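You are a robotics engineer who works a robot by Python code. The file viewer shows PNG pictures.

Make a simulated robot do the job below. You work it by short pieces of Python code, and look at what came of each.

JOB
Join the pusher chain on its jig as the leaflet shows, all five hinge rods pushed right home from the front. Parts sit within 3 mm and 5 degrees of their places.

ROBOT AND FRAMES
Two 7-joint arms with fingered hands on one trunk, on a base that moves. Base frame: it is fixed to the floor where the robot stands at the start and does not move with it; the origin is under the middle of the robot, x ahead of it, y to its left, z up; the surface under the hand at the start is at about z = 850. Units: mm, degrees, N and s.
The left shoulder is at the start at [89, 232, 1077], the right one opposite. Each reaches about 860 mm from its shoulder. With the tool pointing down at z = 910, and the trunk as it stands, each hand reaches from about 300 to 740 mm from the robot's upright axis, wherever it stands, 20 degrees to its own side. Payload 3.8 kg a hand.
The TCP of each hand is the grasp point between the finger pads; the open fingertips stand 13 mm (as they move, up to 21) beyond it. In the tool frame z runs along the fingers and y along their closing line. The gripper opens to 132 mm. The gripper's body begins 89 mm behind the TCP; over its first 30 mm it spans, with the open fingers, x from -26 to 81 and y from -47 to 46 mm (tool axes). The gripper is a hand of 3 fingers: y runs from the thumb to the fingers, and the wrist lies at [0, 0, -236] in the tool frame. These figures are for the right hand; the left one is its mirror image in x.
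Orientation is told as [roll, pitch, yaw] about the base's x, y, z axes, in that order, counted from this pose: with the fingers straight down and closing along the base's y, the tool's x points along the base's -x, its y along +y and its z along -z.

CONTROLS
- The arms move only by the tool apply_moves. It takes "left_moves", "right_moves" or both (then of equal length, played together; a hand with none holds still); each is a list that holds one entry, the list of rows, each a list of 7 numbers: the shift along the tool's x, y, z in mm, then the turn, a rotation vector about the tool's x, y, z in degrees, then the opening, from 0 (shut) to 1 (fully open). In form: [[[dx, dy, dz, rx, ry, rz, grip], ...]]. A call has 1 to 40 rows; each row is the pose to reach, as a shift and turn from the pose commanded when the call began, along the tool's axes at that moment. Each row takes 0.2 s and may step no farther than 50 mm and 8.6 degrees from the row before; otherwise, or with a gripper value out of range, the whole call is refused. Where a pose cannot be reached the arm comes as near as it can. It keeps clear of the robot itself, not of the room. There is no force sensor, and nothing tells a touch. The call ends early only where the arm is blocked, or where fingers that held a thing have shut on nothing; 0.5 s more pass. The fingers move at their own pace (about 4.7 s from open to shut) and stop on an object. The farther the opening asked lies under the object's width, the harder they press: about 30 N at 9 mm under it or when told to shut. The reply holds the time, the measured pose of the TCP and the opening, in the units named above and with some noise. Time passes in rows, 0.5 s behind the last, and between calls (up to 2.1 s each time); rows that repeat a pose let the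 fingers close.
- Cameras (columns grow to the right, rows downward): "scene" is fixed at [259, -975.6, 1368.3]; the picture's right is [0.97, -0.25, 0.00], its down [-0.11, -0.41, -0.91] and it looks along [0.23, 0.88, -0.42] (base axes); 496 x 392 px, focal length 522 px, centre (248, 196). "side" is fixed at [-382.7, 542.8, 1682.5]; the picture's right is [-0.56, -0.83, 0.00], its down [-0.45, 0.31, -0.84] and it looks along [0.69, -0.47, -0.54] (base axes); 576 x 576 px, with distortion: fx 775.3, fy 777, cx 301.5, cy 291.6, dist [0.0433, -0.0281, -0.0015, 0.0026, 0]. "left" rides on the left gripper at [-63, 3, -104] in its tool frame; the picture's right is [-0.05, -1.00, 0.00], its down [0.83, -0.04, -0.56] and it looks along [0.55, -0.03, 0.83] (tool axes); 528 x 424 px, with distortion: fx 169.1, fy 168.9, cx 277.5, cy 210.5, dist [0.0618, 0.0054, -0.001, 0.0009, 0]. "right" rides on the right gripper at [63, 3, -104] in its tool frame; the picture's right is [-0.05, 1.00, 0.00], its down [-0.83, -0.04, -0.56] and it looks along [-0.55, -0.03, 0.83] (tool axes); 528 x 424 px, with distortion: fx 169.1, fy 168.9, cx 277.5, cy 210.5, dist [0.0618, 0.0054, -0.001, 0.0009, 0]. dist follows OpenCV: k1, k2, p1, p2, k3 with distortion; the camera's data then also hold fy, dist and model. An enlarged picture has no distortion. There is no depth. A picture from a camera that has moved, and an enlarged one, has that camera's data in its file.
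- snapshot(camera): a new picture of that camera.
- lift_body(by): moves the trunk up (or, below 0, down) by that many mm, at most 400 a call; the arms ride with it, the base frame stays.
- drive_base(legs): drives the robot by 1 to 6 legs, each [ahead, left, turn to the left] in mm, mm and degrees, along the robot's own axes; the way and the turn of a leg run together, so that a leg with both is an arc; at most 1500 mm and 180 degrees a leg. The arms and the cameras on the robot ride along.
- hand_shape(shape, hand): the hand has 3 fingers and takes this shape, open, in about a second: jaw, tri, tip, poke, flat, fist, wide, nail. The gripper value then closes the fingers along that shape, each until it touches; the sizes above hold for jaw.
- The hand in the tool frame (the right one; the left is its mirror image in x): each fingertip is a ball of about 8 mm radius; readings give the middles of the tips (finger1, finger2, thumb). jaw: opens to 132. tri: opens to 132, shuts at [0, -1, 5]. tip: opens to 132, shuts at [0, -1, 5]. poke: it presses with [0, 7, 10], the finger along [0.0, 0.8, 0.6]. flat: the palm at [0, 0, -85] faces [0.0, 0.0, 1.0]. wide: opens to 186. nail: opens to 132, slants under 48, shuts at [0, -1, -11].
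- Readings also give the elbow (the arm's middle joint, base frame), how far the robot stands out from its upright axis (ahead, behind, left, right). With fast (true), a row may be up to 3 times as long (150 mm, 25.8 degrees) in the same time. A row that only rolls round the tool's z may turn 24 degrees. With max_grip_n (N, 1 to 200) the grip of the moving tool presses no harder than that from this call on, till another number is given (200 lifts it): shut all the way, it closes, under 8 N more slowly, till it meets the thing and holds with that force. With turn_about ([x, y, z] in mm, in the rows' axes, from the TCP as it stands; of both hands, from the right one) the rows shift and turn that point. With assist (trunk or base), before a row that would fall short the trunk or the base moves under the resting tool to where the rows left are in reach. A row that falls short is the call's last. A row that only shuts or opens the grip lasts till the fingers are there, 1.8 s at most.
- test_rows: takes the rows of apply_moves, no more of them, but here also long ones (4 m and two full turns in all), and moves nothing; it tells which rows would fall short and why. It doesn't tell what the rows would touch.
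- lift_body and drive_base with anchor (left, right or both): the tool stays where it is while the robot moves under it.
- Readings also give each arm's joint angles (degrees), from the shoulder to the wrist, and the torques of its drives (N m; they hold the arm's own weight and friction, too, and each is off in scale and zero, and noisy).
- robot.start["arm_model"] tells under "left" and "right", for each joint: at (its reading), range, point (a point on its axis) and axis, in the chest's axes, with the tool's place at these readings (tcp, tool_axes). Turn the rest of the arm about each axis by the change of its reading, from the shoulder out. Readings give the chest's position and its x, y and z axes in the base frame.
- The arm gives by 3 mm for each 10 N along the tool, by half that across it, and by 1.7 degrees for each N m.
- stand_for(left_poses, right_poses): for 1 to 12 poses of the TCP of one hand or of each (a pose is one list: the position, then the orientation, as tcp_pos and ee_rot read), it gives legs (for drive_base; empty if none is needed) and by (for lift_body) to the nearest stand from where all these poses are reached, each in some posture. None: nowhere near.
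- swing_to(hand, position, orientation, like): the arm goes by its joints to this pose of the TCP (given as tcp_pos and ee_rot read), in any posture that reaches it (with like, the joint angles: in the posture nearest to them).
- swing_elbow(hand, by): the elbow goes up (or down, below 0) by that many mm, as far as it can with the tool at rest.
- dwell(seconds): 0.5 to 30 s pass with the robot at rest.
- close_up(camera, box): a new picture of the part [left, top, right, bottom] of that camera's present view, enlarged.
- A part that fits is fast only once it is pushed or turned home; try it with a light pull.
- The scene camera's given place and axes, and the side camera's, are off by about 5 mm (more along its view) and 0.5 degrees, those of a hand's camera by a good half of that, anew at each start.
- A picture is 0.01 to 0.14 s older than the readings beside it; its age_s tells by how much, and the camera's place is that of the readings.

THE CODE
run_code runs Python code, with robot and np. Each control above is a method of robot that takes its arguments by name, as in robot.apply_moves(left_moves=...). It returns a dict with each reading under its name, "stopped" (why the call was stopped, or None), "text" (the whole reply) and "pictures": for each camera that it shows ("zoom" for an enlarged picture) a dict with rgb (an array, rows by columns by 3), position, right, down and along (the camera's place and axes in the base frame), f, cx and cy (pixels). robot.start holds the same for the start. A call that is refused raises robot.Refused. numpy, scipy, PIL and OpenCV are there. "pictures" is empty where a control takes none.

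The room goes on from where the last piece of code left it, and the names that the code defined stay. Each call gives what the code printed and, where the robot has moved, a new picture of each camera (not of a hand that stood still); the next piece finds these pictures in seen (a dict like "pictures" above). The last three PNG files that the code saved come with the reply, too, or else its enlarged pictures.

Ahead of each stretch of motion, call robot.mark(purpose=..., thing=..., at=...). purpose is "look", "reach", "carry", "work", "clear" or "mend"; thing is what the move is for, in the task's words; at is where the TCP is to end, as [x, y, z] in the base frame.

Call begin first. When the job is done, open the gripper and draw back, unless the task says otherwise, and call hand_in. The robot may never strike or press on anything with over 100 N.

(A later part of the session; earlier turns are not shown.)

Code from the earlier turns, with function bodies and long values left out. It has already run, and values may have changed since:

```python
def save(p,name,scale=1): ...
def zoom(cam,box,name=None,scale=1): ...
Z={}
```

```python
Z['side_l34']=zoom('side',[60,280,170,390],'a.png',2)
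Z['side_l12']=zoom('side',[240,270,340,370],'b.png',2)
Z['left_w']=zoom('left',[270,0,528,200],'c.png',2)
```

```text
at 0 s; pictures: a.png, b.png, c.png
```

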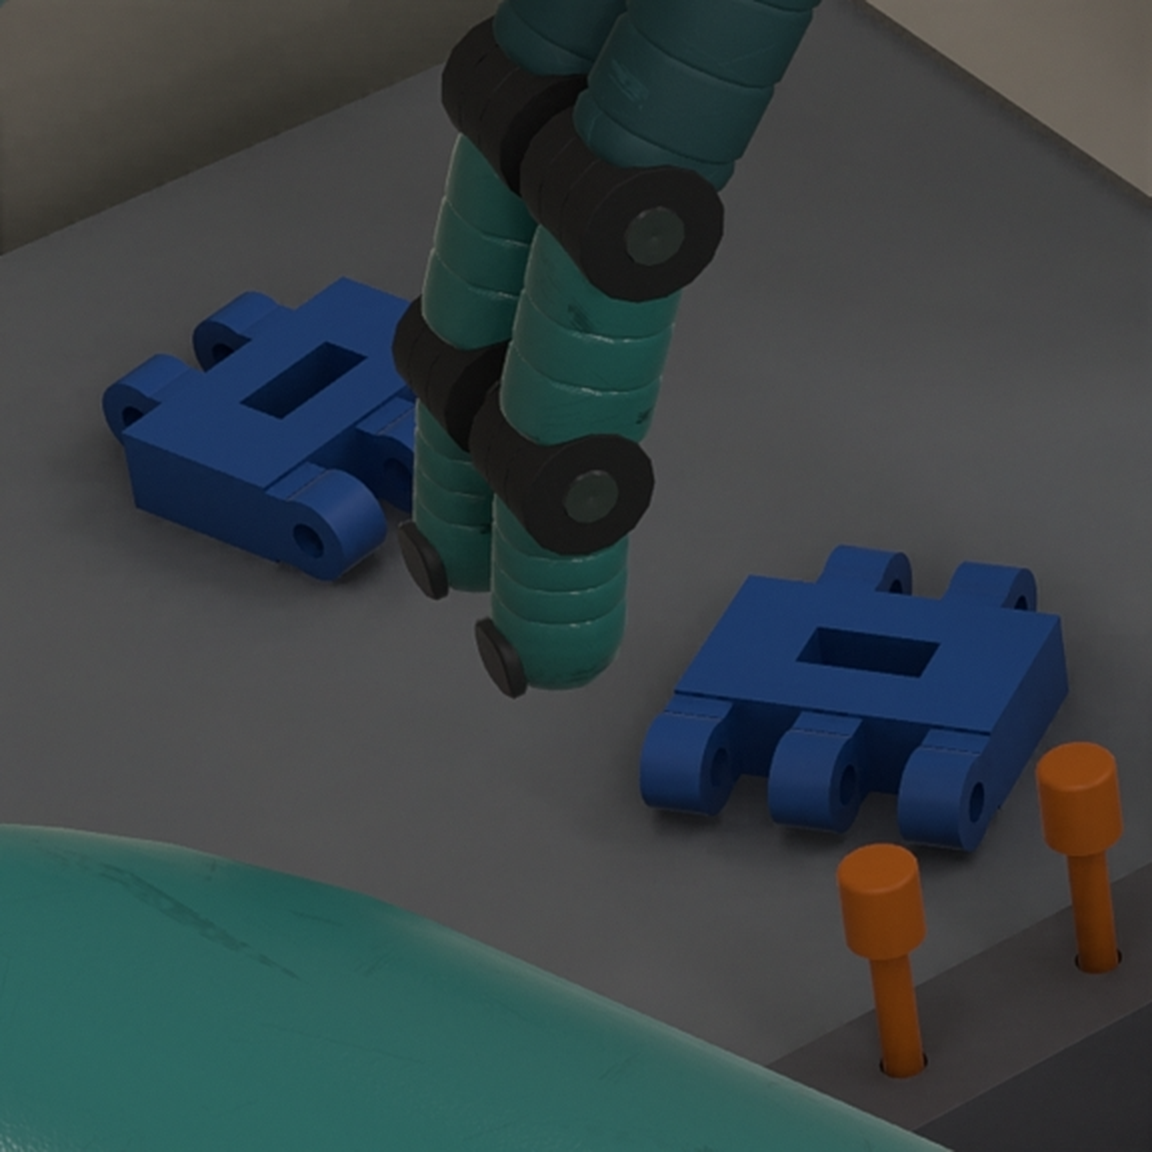

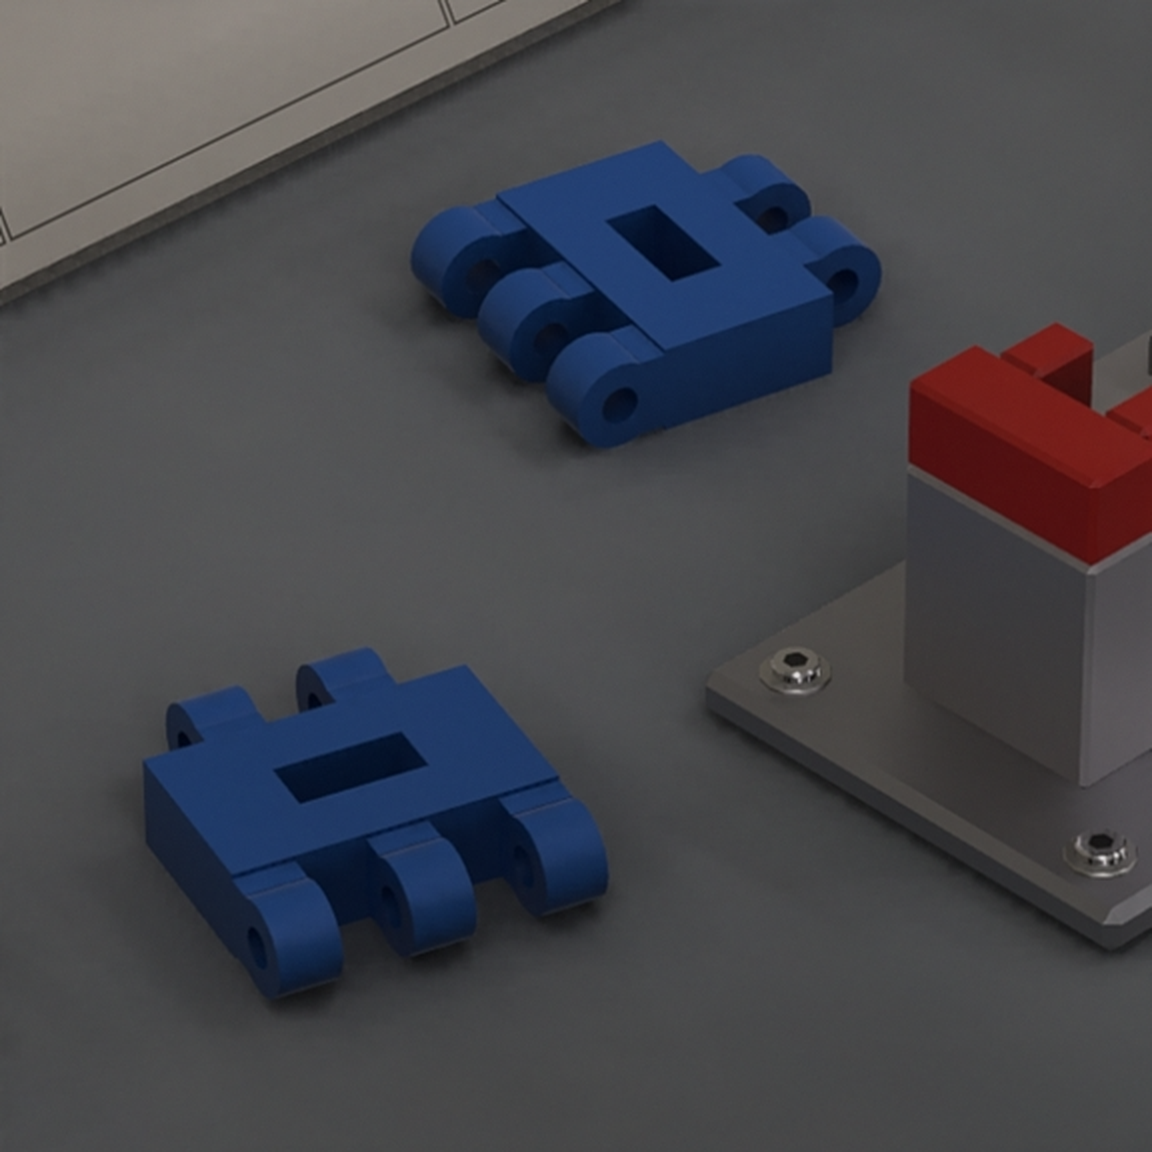

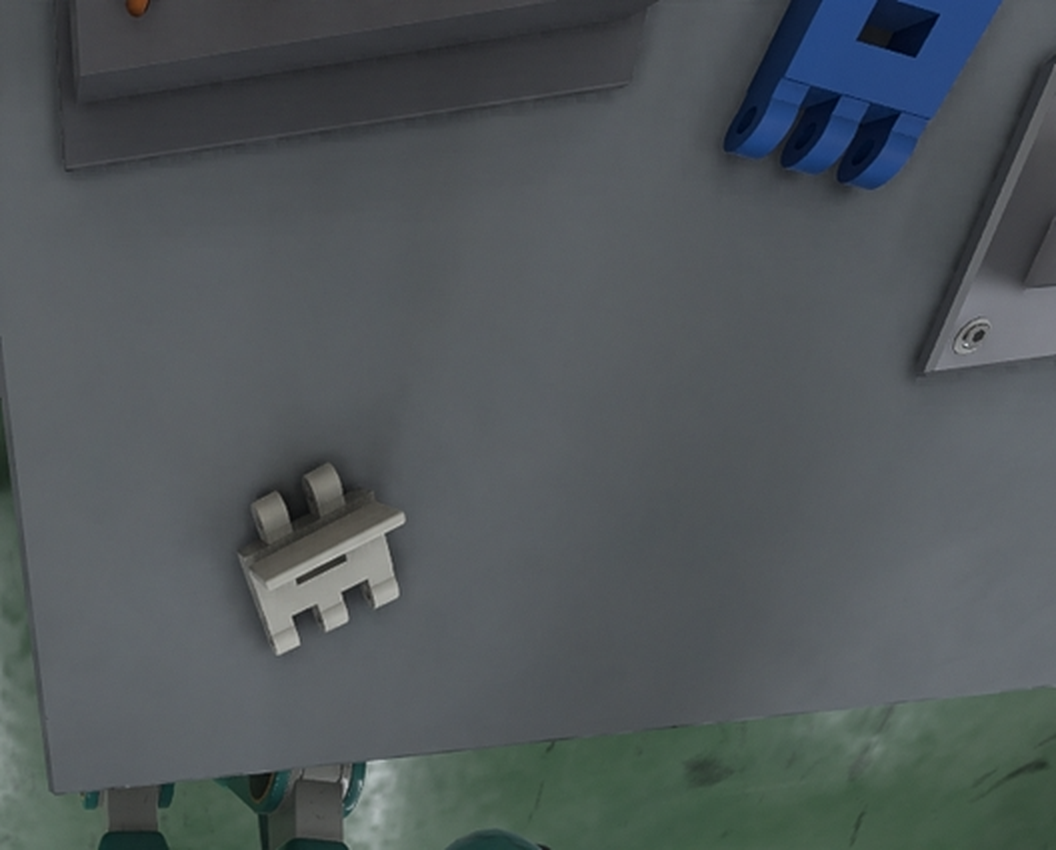

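```python
from scipy.spatial.transform import Rotation as Rot
from scipy.optimize import least_squares
np.set_printoptions(precision=2,suppress=True,linewidth=160)
def camR(p):
    M=np.array([p['right'],p['down'],p['along']]).T
    U,_,Vt=np.linalg.svd(M); return U@Vt
def ray(p,uv,s=2):
    d=camR(p)@np.array([(uv[0]/s-p['cx'])/p['f'],(uv[1]/s-p['cy'])/p['f'],1.]); return np.array(p['position'],float),d/np.linalg.norm(d)
def tri(obs,s=2):
    A=np.zeros((3,3));b=np.zeros(3);rs=[]
    for k,uv in obs:
        o,d=ray(Z[k] if isinstance(k,str) else k,uv,s);P=np.eye(3)-np.outer(d,d);A+=P;b+=P@o;rs.append((o,P))
    X=np.linalg.solve(A,b)
    return X,[round(float(np.linalg.norm(P@(X-o))),2) for o,P in rs]
def onz(k,uv,z,s=2):
    o,d=ray(Z[k] if isinstance(k,str) else k,uv,s); return o+d*(z-o[2])/d[2]
OBS={
'bNL':[('side_jig',(242,868)),('scene_jig',(188,166)),('right_jig',(746,318)),('left_w',(978,335))],
'bFL':[('side_jig',(62,762)),('right_jig',(783,463))],
'bNR':[('side_jig',(1065,366)),('scene_jig',(664,694)),('right_jig',(57,494))],
'cNR':[('side_jig',(1015,253)),('scene_jig',(688,558)),('right_jig',(31,547))],
'cFR':[('side_jig',(915,206)),('scene_jig',(787,523)),('right_jig',(96,617))],
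'r1':[('side_rods',(871,293)),('scene_rods',(526,365))],
'r2':[('side_rods',(730,367)),('scene_rods',(462,313))],
'r3':[('side_rods',(585,442)),('scene_rods',(400,264)),('right_rods',(600,722))],
'r4':[('side_rods',(435,520)),('scene_rods',(342,217)),('right_rods',(714,700))],
'r5':[('side_rods',(279,600)),('scene_rods',(286,172)),('right_rods',(831,677))],
}
for k,o in OBS.items(): print(k,*tri(o))
```

```text
bNL [ 475.49 -130.3   861.72] [12.61, 8.64, 2.43, 4.35]
bFL [ 539.63 -113.79  869.94] [7.32, 7.32]
bNR [ 539.76 -479.97  859.06] [11.52, 6.77, 5.63]
cNR [ 551.35 -464.67  897.51] [11.22, 6.49, 5.55]
cFR [ 588.78 -458.28  897.79] [10.77, 6.02, 5.3]
r1 [564.84  61.91 921.88] [9.85, 9.85]
r2 [558.75  97.48 921.68] [9.79, 9.79]
r3 [551.2  132.16 920.99] [11.38, 8.54, 2.91]
r4 [545.04 167.74 921.01] [11.31, 8.64, 2.75]
r5 [538.84 203.28 921.06] [11.45, 8.78, 2.75]
at 0 s; pictures: none, as the robot has not moved
```

```python
import time,os
print(os.cpu_count())
Z['scene_j1']=zoom('scene',[232,208,315,273],'a.png',2)
Z['scene_j2']=zoom('scene',[325,305,408,385],'b.png',2)
Z['right_j1']=zoom('right',[200,110,290,182],'c.png',2)
```

```text
2
at 0 s; pictures: a.png, b.png, c.png
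```

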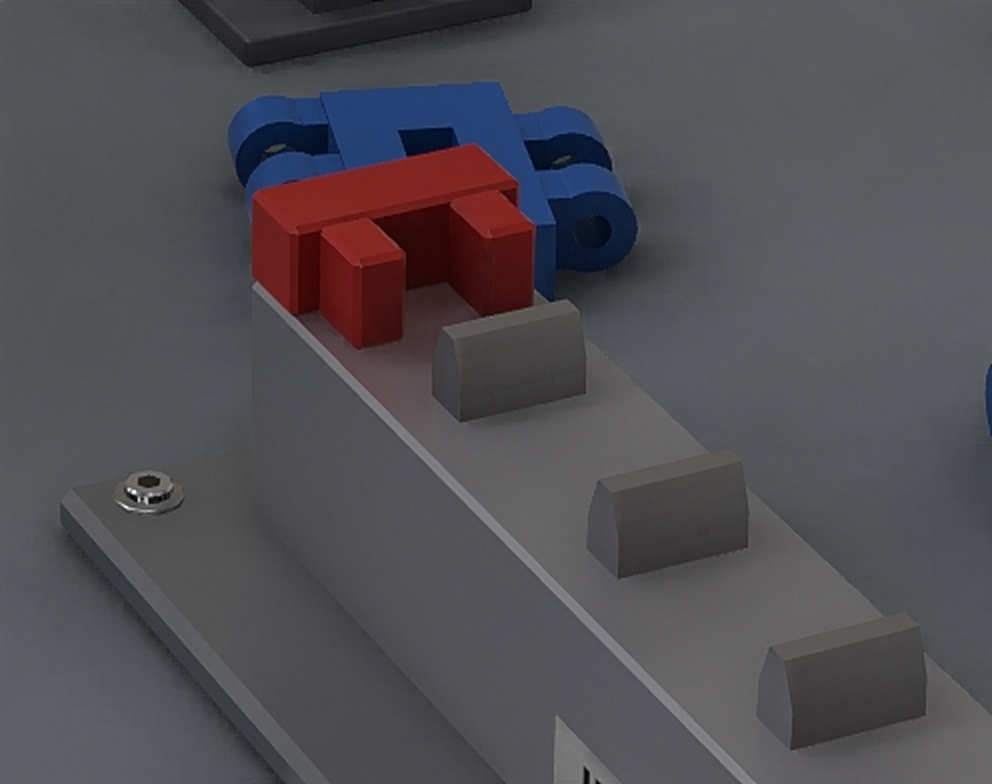

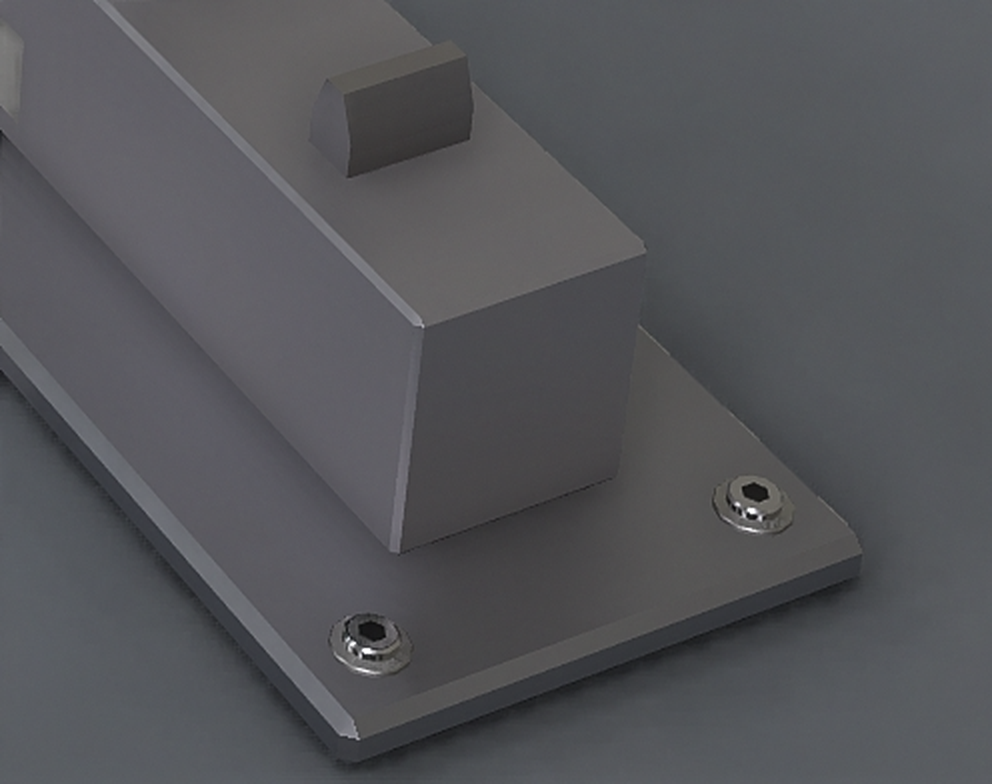

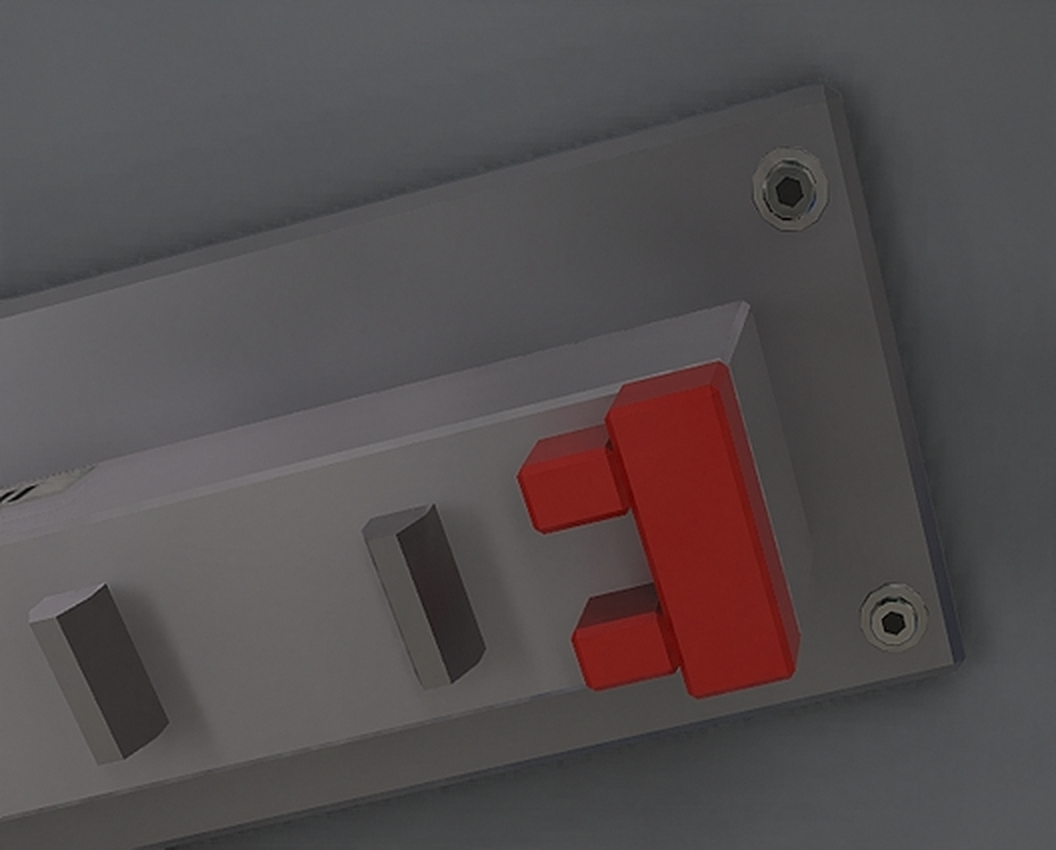

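```python
Z['right_j2']=zoom('right',[68,145,158,215],'a.png',2)
Z['right_l12']=zoom('right',[238,140,345,228],'b.png',2)
Z['right_w1']=zoom('right',[88,64,178,136],'c.png',2)
```

```text
at 0 s; pictures: a.png, b.png, c.png
```

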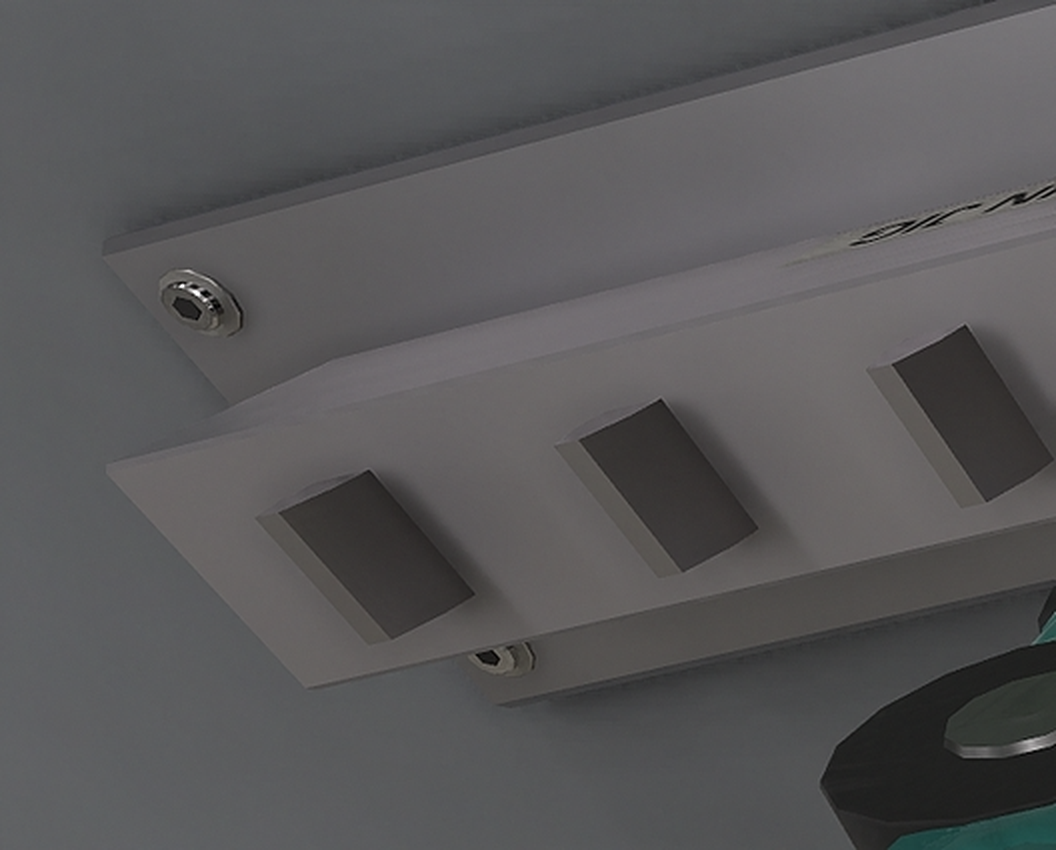

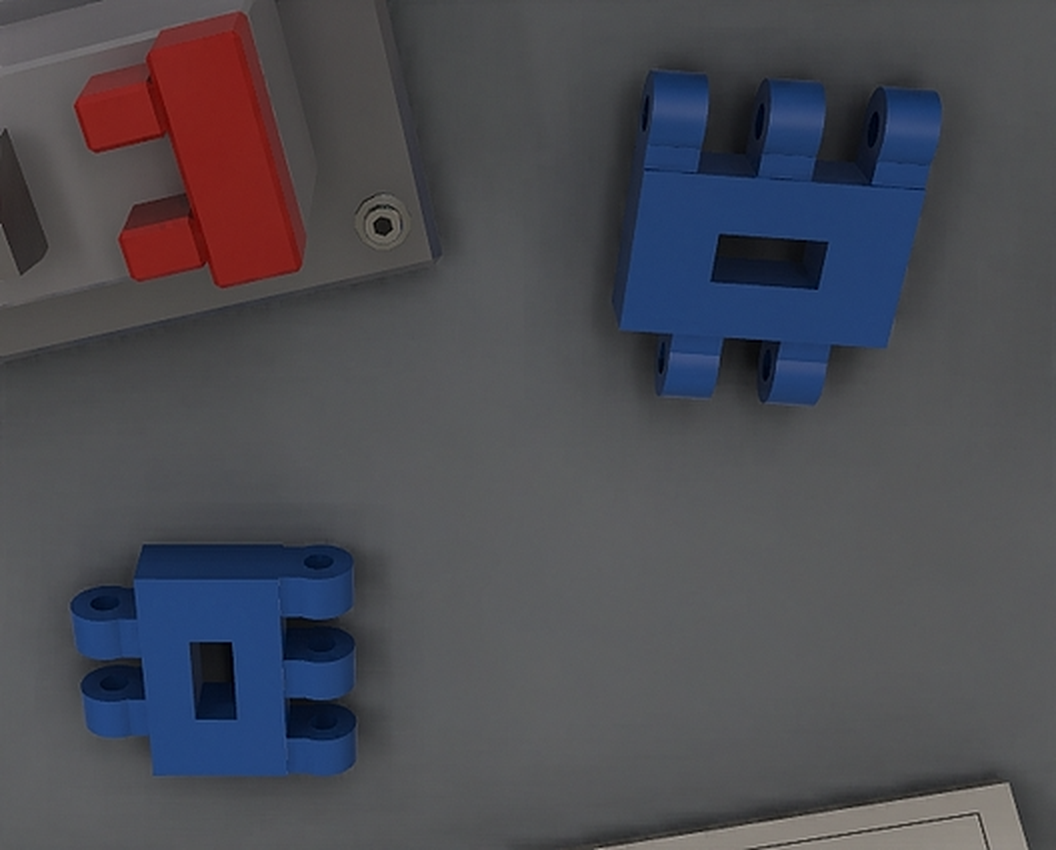

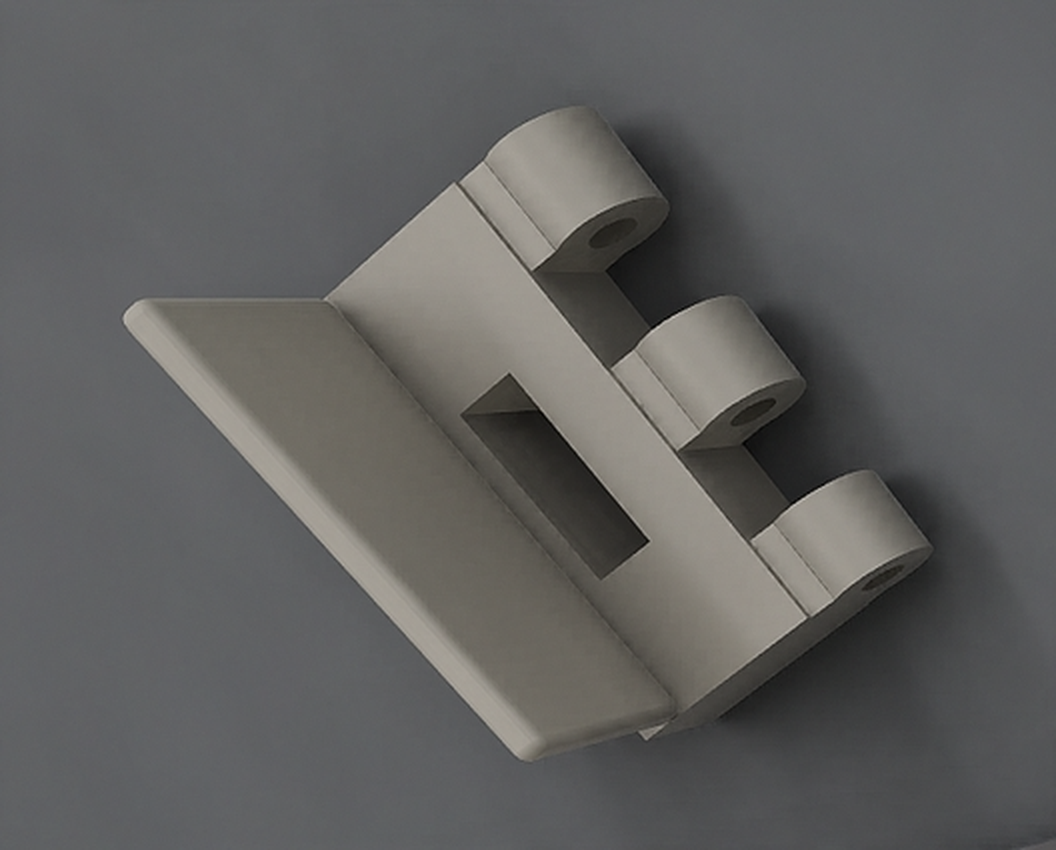

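```python
Z['scene_w2']=zoom('scene',[138,168,221,233],'a.png',2)
Z['scene_l34']=zoom('scene',[262,145,345,210],'b.png',2)
Z['scene_w1']=zoom('scene',[212,278,295,343],'c.png',2)
```

```text
at 0 s; pictures: a.png, b.png, c.png
```

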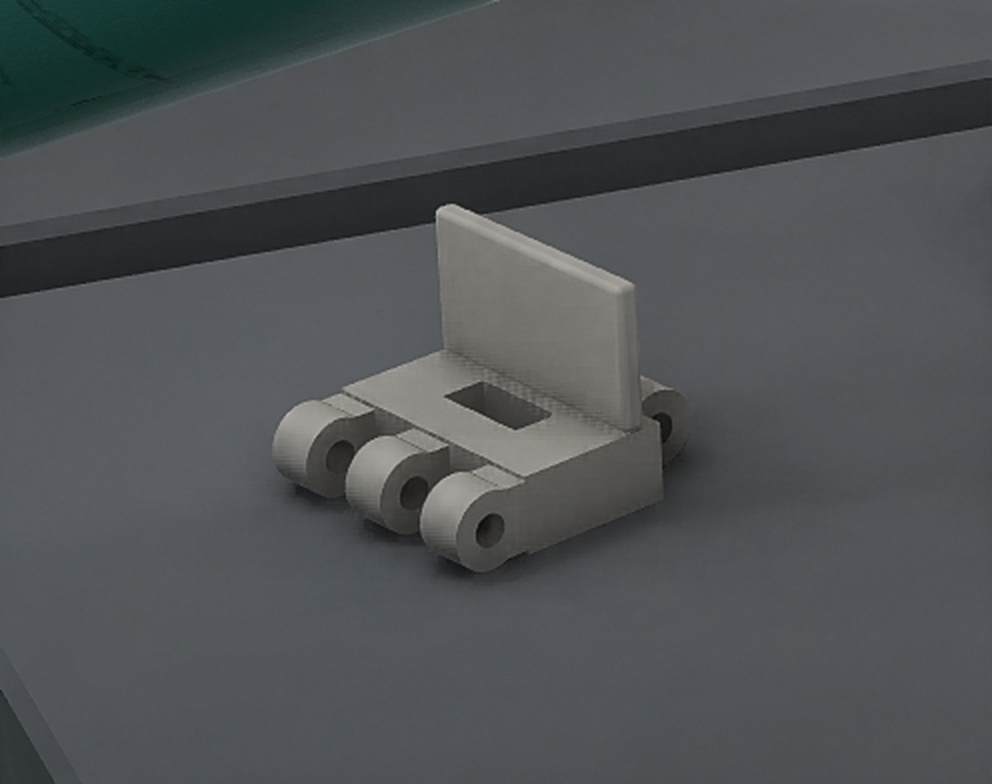

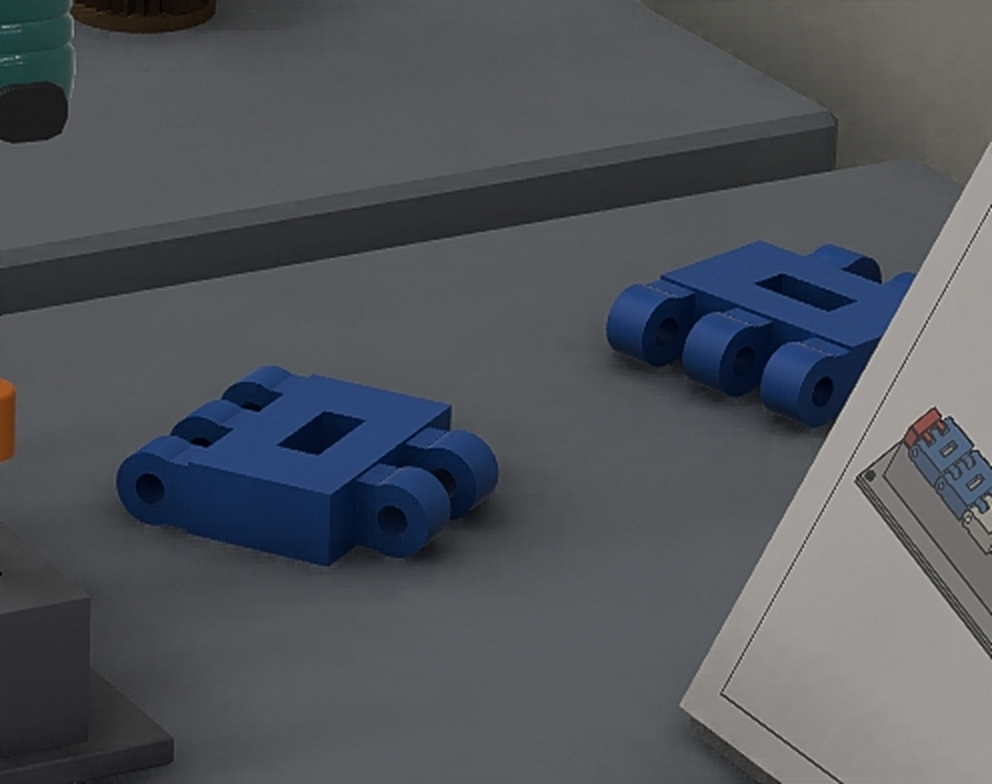

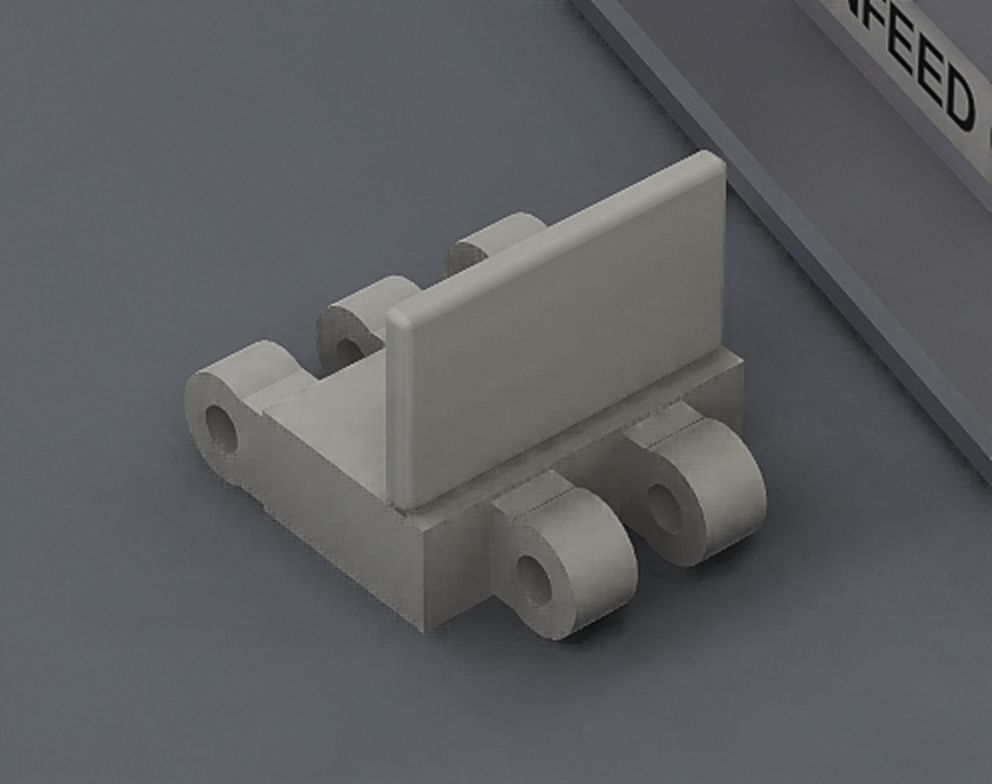

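```python
Z['side_j2']=zoom('side',[375,240,471,336],'a.png',2)
Z['side_j1']=zoom('side',[298,265,394,361],'b.png',2)
Z['left_w2']=zoom('left',[298,100,386,171],'c.png',2)
```

```text
at 0 s; pictures: a.png, b.png, c.png
```

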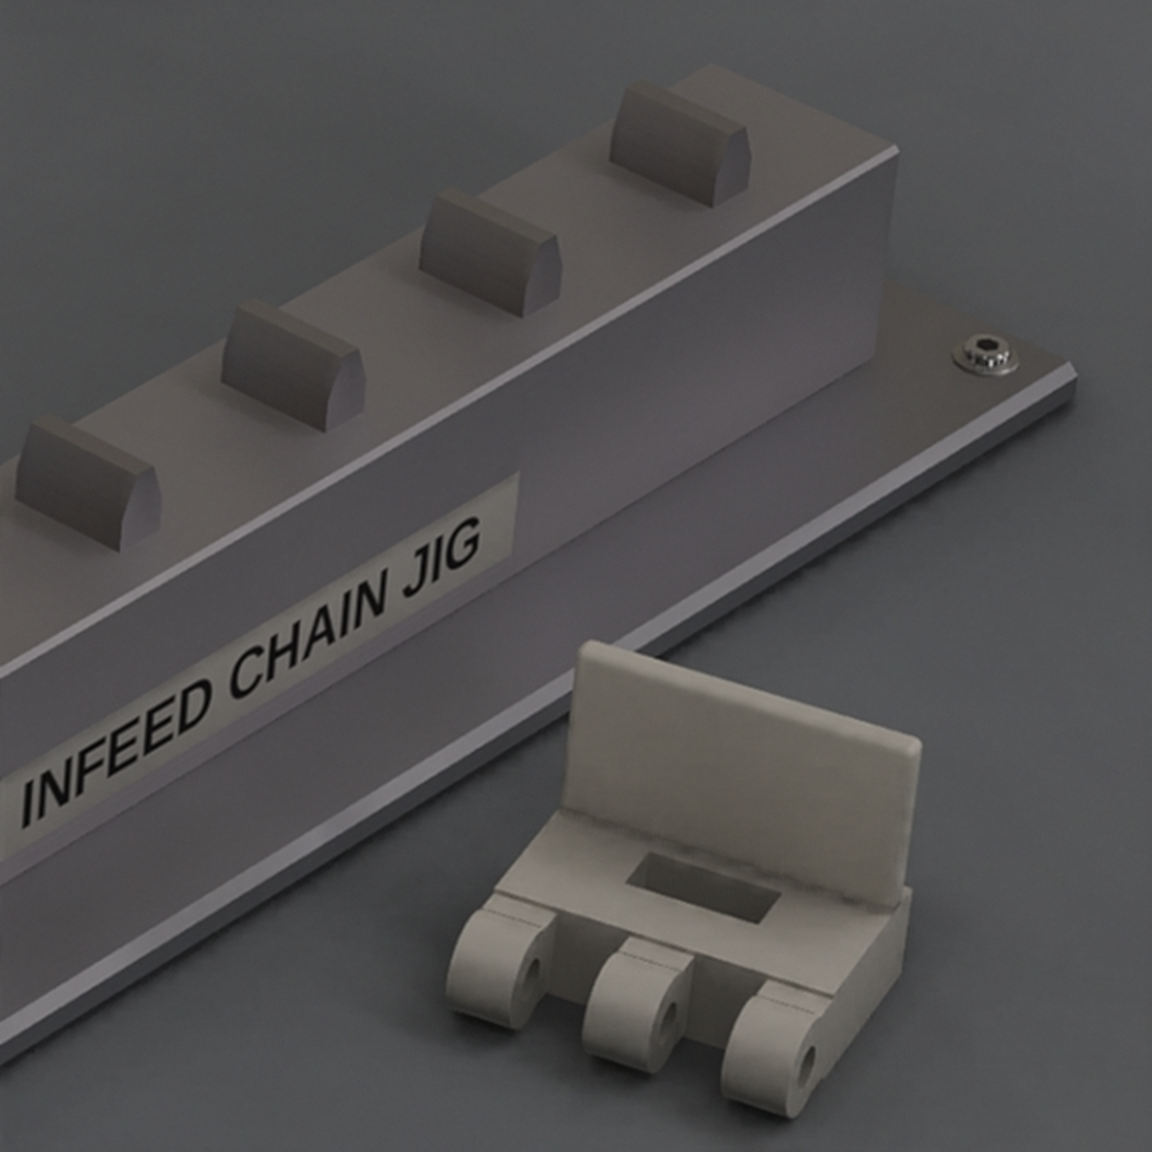

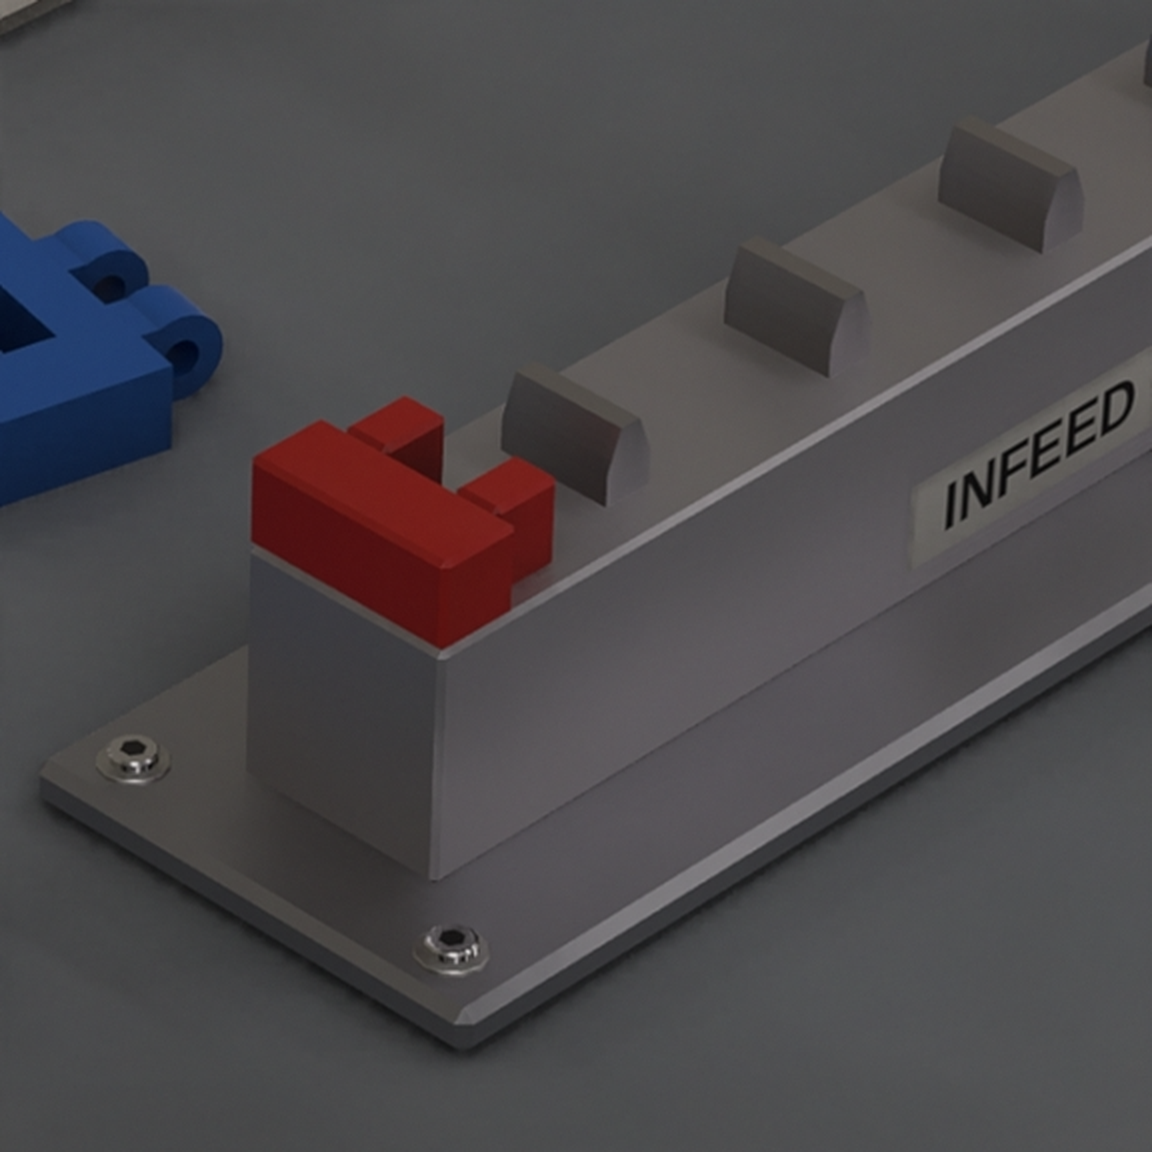

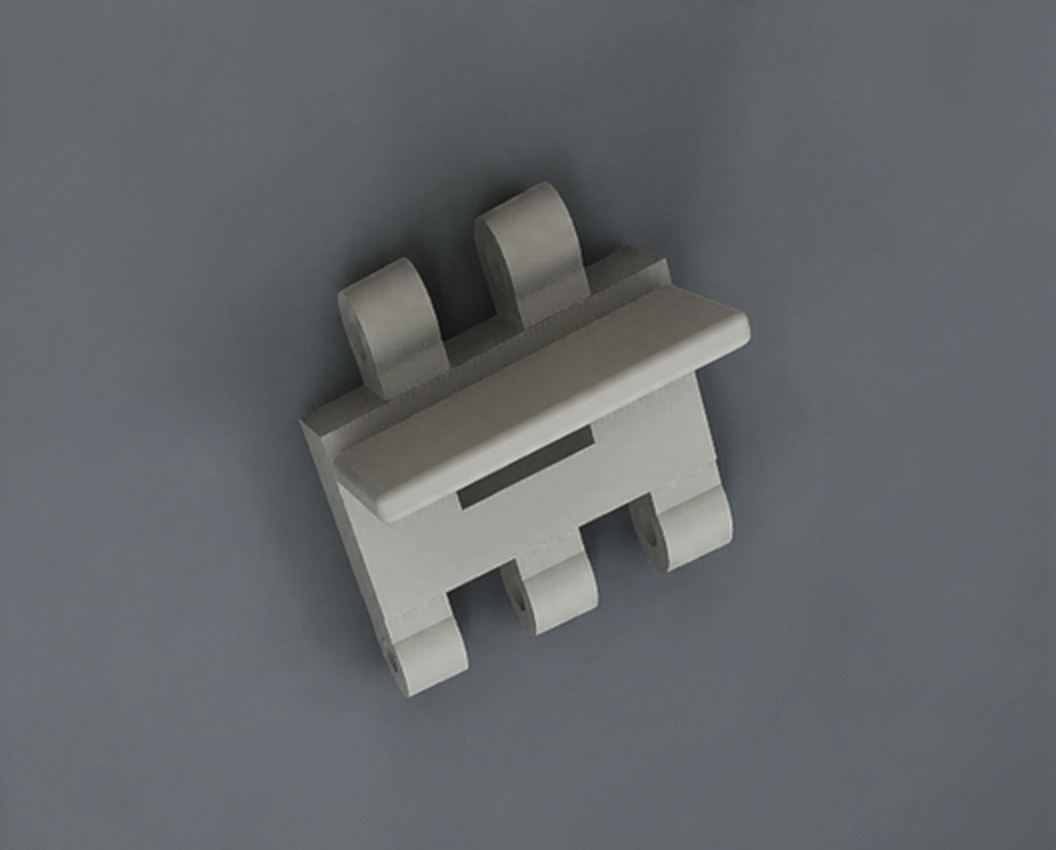

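```python
PO=[]  # point obs: (pic, obj, feat, uv)
def addL(pic,obj,**kw):
    for kind,d in kw.items():
        for s,uv in d.items():
            PO.append((pic,obj,(kind,1 if s[0]=='+' else -1,1 if s[1]=='+' else -1),uv))
addL('side_l12','B1',top={'-+':(497,194),'++':(661,141),'+-':(832,292),'--':(665,349)},bot={'+-':(832,372)},win={'-+':(605,221),'++':(656,205),'+-':(722,264),'--':(670,281)},hole={'--':(620,405)})
addL('right_l12','B1',top={'+-':(135,579),'--':(278,579),'-+':(287,775),'++':(153,775)},win={'+-':(190,642),'--':(233,642),'-+':(237,719),'++':(196,719)},hole={'--':(318,562)},bot={'+-':(143,545)})
addL('side_l12','B2',top={'++':(144,762),'+-':(467,665),'--':(559,777),'-+':(231,877)},win={'++':(274,770),'+-':(402,732),'--':(429,764),'-+':(301,803)},hole={'-+':(259,946)},bot={'++':(146,841)})
addL('right_l12','B2',top={'--':(644,170),'-+':(925,189),'++':(887,348),'+-':(620,331)},win={'--':(718,234),'-+':(828,241),'++':(819,289),'+-':(711,282)})
addL('scene_j1','B2',top={'-+':(321,92),'++':(499,82),'+-':(555,222)},win={'-+':(398,130),'++':(453,127)})
addL('left_w','B2',top={'-+':(785,77),'--':(932,118)},win={'-+':(857,41),'--':(916,57),'+-':(940,13)})
addL('side_l34','B3',top={'++':(749,575),'+-':(1060,616),'--':(991,732),'-+':(675,690)},win={'++':(819,627),'+-':(942,643),'--':(921,677),'-+':(796,661)},hole={'--':(976,803)},bot={'+-':(1068,692)})
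addL('scene_l34','B3',top={'++':(451,405),'-+':(314,375),'--':(187,462),'+-':(331,494)},bot={'+-':(330,566)},win={'-+':(325,411),'++':(366,420),'+-':(318,455),'--':(276,446)},hole={'--':(150,488)})
addL('side_l34','B4',top={'++':(122,432),'+-':(344,277),'-+':(265,488)},bot={'++':(136,507)},win={'++':(239,402),'+-':(327,341),'--':(368,357),'-+':(281,419)},hole={'-+':(308,540)})
addL('scene_l34','B4',top={'++':(759,240),'-+':(661,276),'--':(851,349)},win={'++':(785,273),'-+':(755,284),'--':(829,312),'+-':(857,300)},hole={'--':(823,391)})
addL('right_w1','W1',top={'--':(455,182),'-+':(807,617),'++':(648,741)},win={'--':(510,372),'-+':(650,541),'++':(602,580),'+-':(460,415)})
addL('side_j2','W1',top={'-+':(494,887),'--':(835,992),'+-':(912,889)},win={'++':(650,852),'+-':(782,893),'--':(760,923),'-+':(626,882)},hole={'--':(806,1069)})
addL('scene_w1','W1',top={'--':(263,412),'+-':(425,531),'++':(745,361)},bot={'+-':(425,633)},hole={'--':(221,430)})
addL('scene_w2','W2',top={'-+':(342,389),'--':(526,477),'+-':(659,422)},bot={'+-':(663,498)},win={'-+':(443,396),'++':(482,380),'+-':(553,414),'--':(515,430)},hole={'--':(490,530)})
addL('left_w2','W2',top={'++':(323,437),'+-':(666,259),'--':(717,461)},bot={'++':(301,420)},win={'-+':(462,509),'--':(595,442)})
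addL('right_rods','W2',win={'--':(558,125),'-+':(643,67),'++':(647,105),'+-':(564,163)},top={'--':(487,127)},hole={'--':(466,97)},bot={'+-':(481,250)})
def addT(pic,i,**kw):
    for kind,d in kw.items():
        for s,uv in d.items():
            PO.append((pic,'J',(kind,1 if s[0]=='+' else -1,1 if s[1]=='+' else -1,i),uv))
addT('scene_j1',0,tb={'+-':(461,421),'++':(585,393)},tt={'+-':(455,339),'++':(578,311)},bolt={'--':(149,481)})
addT('scene_j1',1,tb={'+-':(619,578),'++':(747,546)},tt={'+-':(613,492),'++':(742,461)})
addT('scene_j1',2,tb={'+-':(791,749),'++':(925,714)},tt={'+-':(786,660),'++':(920,626)})
addT('scene_j2',5,tb={'+-':(348,177),'++':(470,138)},tt={'+-':(345,95),'++':(467,56)},bolt={'+-':(372,630),'++':(756,492)})
addT('right_j1',0,tb={'--':(434,504),'-+':(485,649)},tt={'--':(397,535),'-+':(451,683)},bolt={'--':(790,191),'-+':(894,623)})
addT('right_j1',1,tb={'--':(107,584),'-+':(168,721)},tt={'--':(57,616),'-+':(124,759)})
addT('right_j2',5,tb={'--':(370,470),'-+':(474,594)},tt={'--':(279,513),'-+':(391,639)},bolt={'+-':(186,308),'++':(487,657)})
addT('right_j2',4,tb={'--':(662,399),'-+':(758,528)},tt={'--':(578,440),'-+':(682,572)})
addT('right_j2',3,tb={'--':(967,324)},tt={'--':(891,364),'-+':(987,502)})
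addT('side_j1',0,tb={'--':(606,505),'-+':(502,446)},bolt={'--':(452,937),'-+':(133,748)})
addT('side_j1',1,tb={'--':(829,375),'-+':(725,318)})
addT('side_j1',2,tb={'--':(1042,252),'-+':(939,198)})
addT('side_j2',5,tb={'--':(713,206),'-+':(610,159)},bolt={'+-':(988,345)})
addT('side_j2',4,tb={'--':(523,316),'-+':(420,268)})
addT('side_j2',3,tb={'--':(326,431),'-+':(222,380)})
addT('side_j2',2,tb={'--':(120,552),'-+':(16,498)})
addT('left_w',0,bolt={'--':(978,335)})
for k in ['r1','r2','r3','r4','r5']:
    for pic,uv in OBS[k]: PO.append((pic,k,('rod',),uv))

X0=dict(zt=[850.],L=[32.],W=[52.],H=[16.],wl=[9.5],ww=[21.],P=[50.],hj=[48.],tb=[9.],tt=[3.],tw=[20.],th=[14.],bx=[-50.,300.],by=[32.],bz=[10.],zr=[72.],
 B1=[650,-150,-80.],B2=[550,-50,0.],B3=[640,170,-55.],B4=[750,220,30.],W1=[420,-300,-60.],W2=[390,130,30.],J=[520,-180,-79.6],
 r1=[565,62.],r2=[559,97.],r3=[551,132.],r4=[545,168.],r5=[539,203.],
 scene=[0.]*6,side=[0.]*6,right=[0.]*6,left=[0.]*6)
def pack(D,keys): return np.concatenate([np.array(D[k],float) for k in keys])
def unpack(x,D,keys):
    O={k:np.array(v,float) for k,v in D.items()};i=0
    for k in keys:
        n=len(D[k]);O[k]=x[i:i+n];i+=n
    return O
def Rz(a): 
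    a=np.radians(a);c,s=np.cos(a),np.sin(a);return np.array([[c,-s,0],[s,c,0],[0,0,1.]])
def featpt(D,obj,f):
    g=lambda k:D[k][0]
    if f[0]=='rod': return np.array([*D[obj],g('zt')+g('zr')])
    k,a,b=f[:3]
    if k=='top':l=[a*g('L')/2,b*g('W')/2,g('H')]
    elif k=='bot':l=[a*g('L')/2,b*g('W')/2,0]
    elif k=='win':l=[a*g('wl')/2,b*g('ww')/2,g('H')]
    elif k=='hole':l=[a*g('P')/2,b*g('W')/2,g('H')/2]
    elif k=='tb':l=[f[3]*g('P')+a*g('tb')/2,b*g('tw')/2,g('hj')]
    elif k=='tt':l=[f[3]*g('P')+a*g('tt')/2,b*g('tw')/2,g('hj')+g('th')]
    elif k=='bolt':l=[D['bx'][int(a>0)],b*g('by'),g('bz')]
    return Rz(D[obj][2])@np.array(l)+np.array([D[obj][0],D[obj][1],g('zt')])
def camcorr(p,c):
    R=p.setdefault('R',camR(p)); return np.array(p['position'])+R@c[:3], R@Rot.from_rotvec(np.radians(c[3:])).as_matrix()
keys=list(X0)
def res(x):
    D=unpack(x,X0,keys);r=[];cc={}
    for pic,obj,f,uv in PO:
        p=Z[pic]
        if pic not in cc: cc[pic]=camcorr(p,D[pic.split('_')[0]])
        o,R=cc[pic];q=R.T@(featpt(D,obj,f)-o)
        r+=[(q[0]/q[2]*p['f']+p['cx']-uv[0]/2)/0.6,(q[1]/q[2]*p['f']+p['cy']-uv[1]/2)/0.6]
    for c in ['scene','side']: r+=list(D[c]/np.array([4,4,7,.4,.4,.4]))
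    for c in ['right','left']: r+=list(D[c]/np.array([2,2,3,.25,.25,.25]))
    r.append((D['zt'][0]-850)/5)
    return np.array(r)
s=least_squares(res,pack(X0,keys),loss='soft_l1',f_scale=2)
D=unpack(s.x,X0,keys);sd=unpack(np.sqrt(np.diag(np.linalg.inv(s.jac.T@s.jac))),X0,keys)
for k in keys: print(k,D[k],sd[k])
r=res(s.x)[:2*len(PO)].reshape(-1,2)*0.6
print('rms',np.sqrt((r**2).mean()))
for o,e in zip(PO,r):
    if np.linalg.norm(e)>1.3: print(o,e)
for pic in sorted(set(o[0] for o in PO)): print(pic,np.mean([e for o,e in zip(PO,r) if o[0]==pic],0))
```

```text
zt [850.75] [2.08]
L [32.51] [0.15]
W [55.14] [0.23]
H [15.85] [0.11]
wl [9.69] [0.08]
ww [21.78] [0.11]
P [49.97] [0.2]
hj [50.16] [0.24]
tb [9.42] [0.23]
tt [4.17] [0.26]
tw [21.22] [0.1]
th [12.84] [0.12]
bx [-60.16 297.8 ] [0.27 1.19]
by [33.03] [0.15]
bz [11.] [0.14]
zr [73.56] [0.33]
B1 [ 642.82 -167.05  -93.21] [1.94 1.74 0.18]
B2 [548.16 -44.51  -7.13] [1.76 1.52 0.17]
B3 [659.34 148.34 -46.21] [2.06 1.65 0.19]
B4 [787.03 195.99  25.56] [2.42 1.84 0.21]
W1 [ 438.26 -330.46  -64.64] [1.71 2.01 0.17]
W2 [381.65  97.59  30.84] [1.66 1.47 0.19]
J [ 516.35 -185.99  -80.04] [1.71 1.69 0.13]
r1 [559.5   55.53] [1.82 1.53]
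r2 [553.5   91.11] [1.83 1.54]
r3 [547.37 126.57] [1.83 1.56]
r4 [541.4  161.94] [1.85 1.6 ]
r5 [535.49 197.34] [1.87 1.65]
scene [-1.49 -0.23 -0.86  0.35  0.19  0.11] [2.54 1.86 4.23 0.02 0.12 0.06]
side [ 6.44  0.29 -2.49 -0.28  0.29 -0.13] [2.75 1.74 4.49 0.04 0.11 0.07]
right [ 1.21  0.82 -2.72 -0.1  -0.41 -0.14] [1.54 1.52 1.73 0.05 0.07 0.11]
left [ 0.34 -2.04  1.7   0.04  0.01 -0.04] [1.61 1.78 1.8  0.18 0.15 0.13]
rms 0.4050500514412564
('side_l12', 'B2', ('top', -1, 1), (231, 877)) [ 0.87 -1.29]
('side_j2', 'W1', ('hole', -1, -1), (806, 1069)) [ 0.91 -1.47]
('left_w2', 'W2', ('top', -1, -1), (717, 461)) [-0.08 -1.39]
('right_rods', 'W2', ('top', -1, -1), (487, 127)) [ 1.3  -0.79]
('side_j1', 'J', ('tb', -1, 1, 1), (725, 318)) [-0.17  1.33]
left_w [-0.02  0.08]
left_w2 [ 0.02 -0.12]
right_j1 [ 0.01 -0.07]
right_j2 [-0.08  0.05]
right_l12 [ 0.03 -0.09]
right_rods [0.07 0.14]
right_w1 [0.04 0.04]
scene_j1 [0.1  0.04]
scene_j2 [-0.14  0.03]
scene_l34 [ 0.01 -0.06]
scene_rods [-0.1   0.13]
scene_w1 [ 0.08 -0.16]
scene_w2 [-0.12  0.02]
side_j1 [-0.06  0.22]
side_j2 [ 0.05 -0.02]
side_l12 [-0.01 -0.1 ]
side_l34 [0.01 0.02]
side_rods [-0.01 -0.04]
at 0 s; pictures: none, as the robot has not moved
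```

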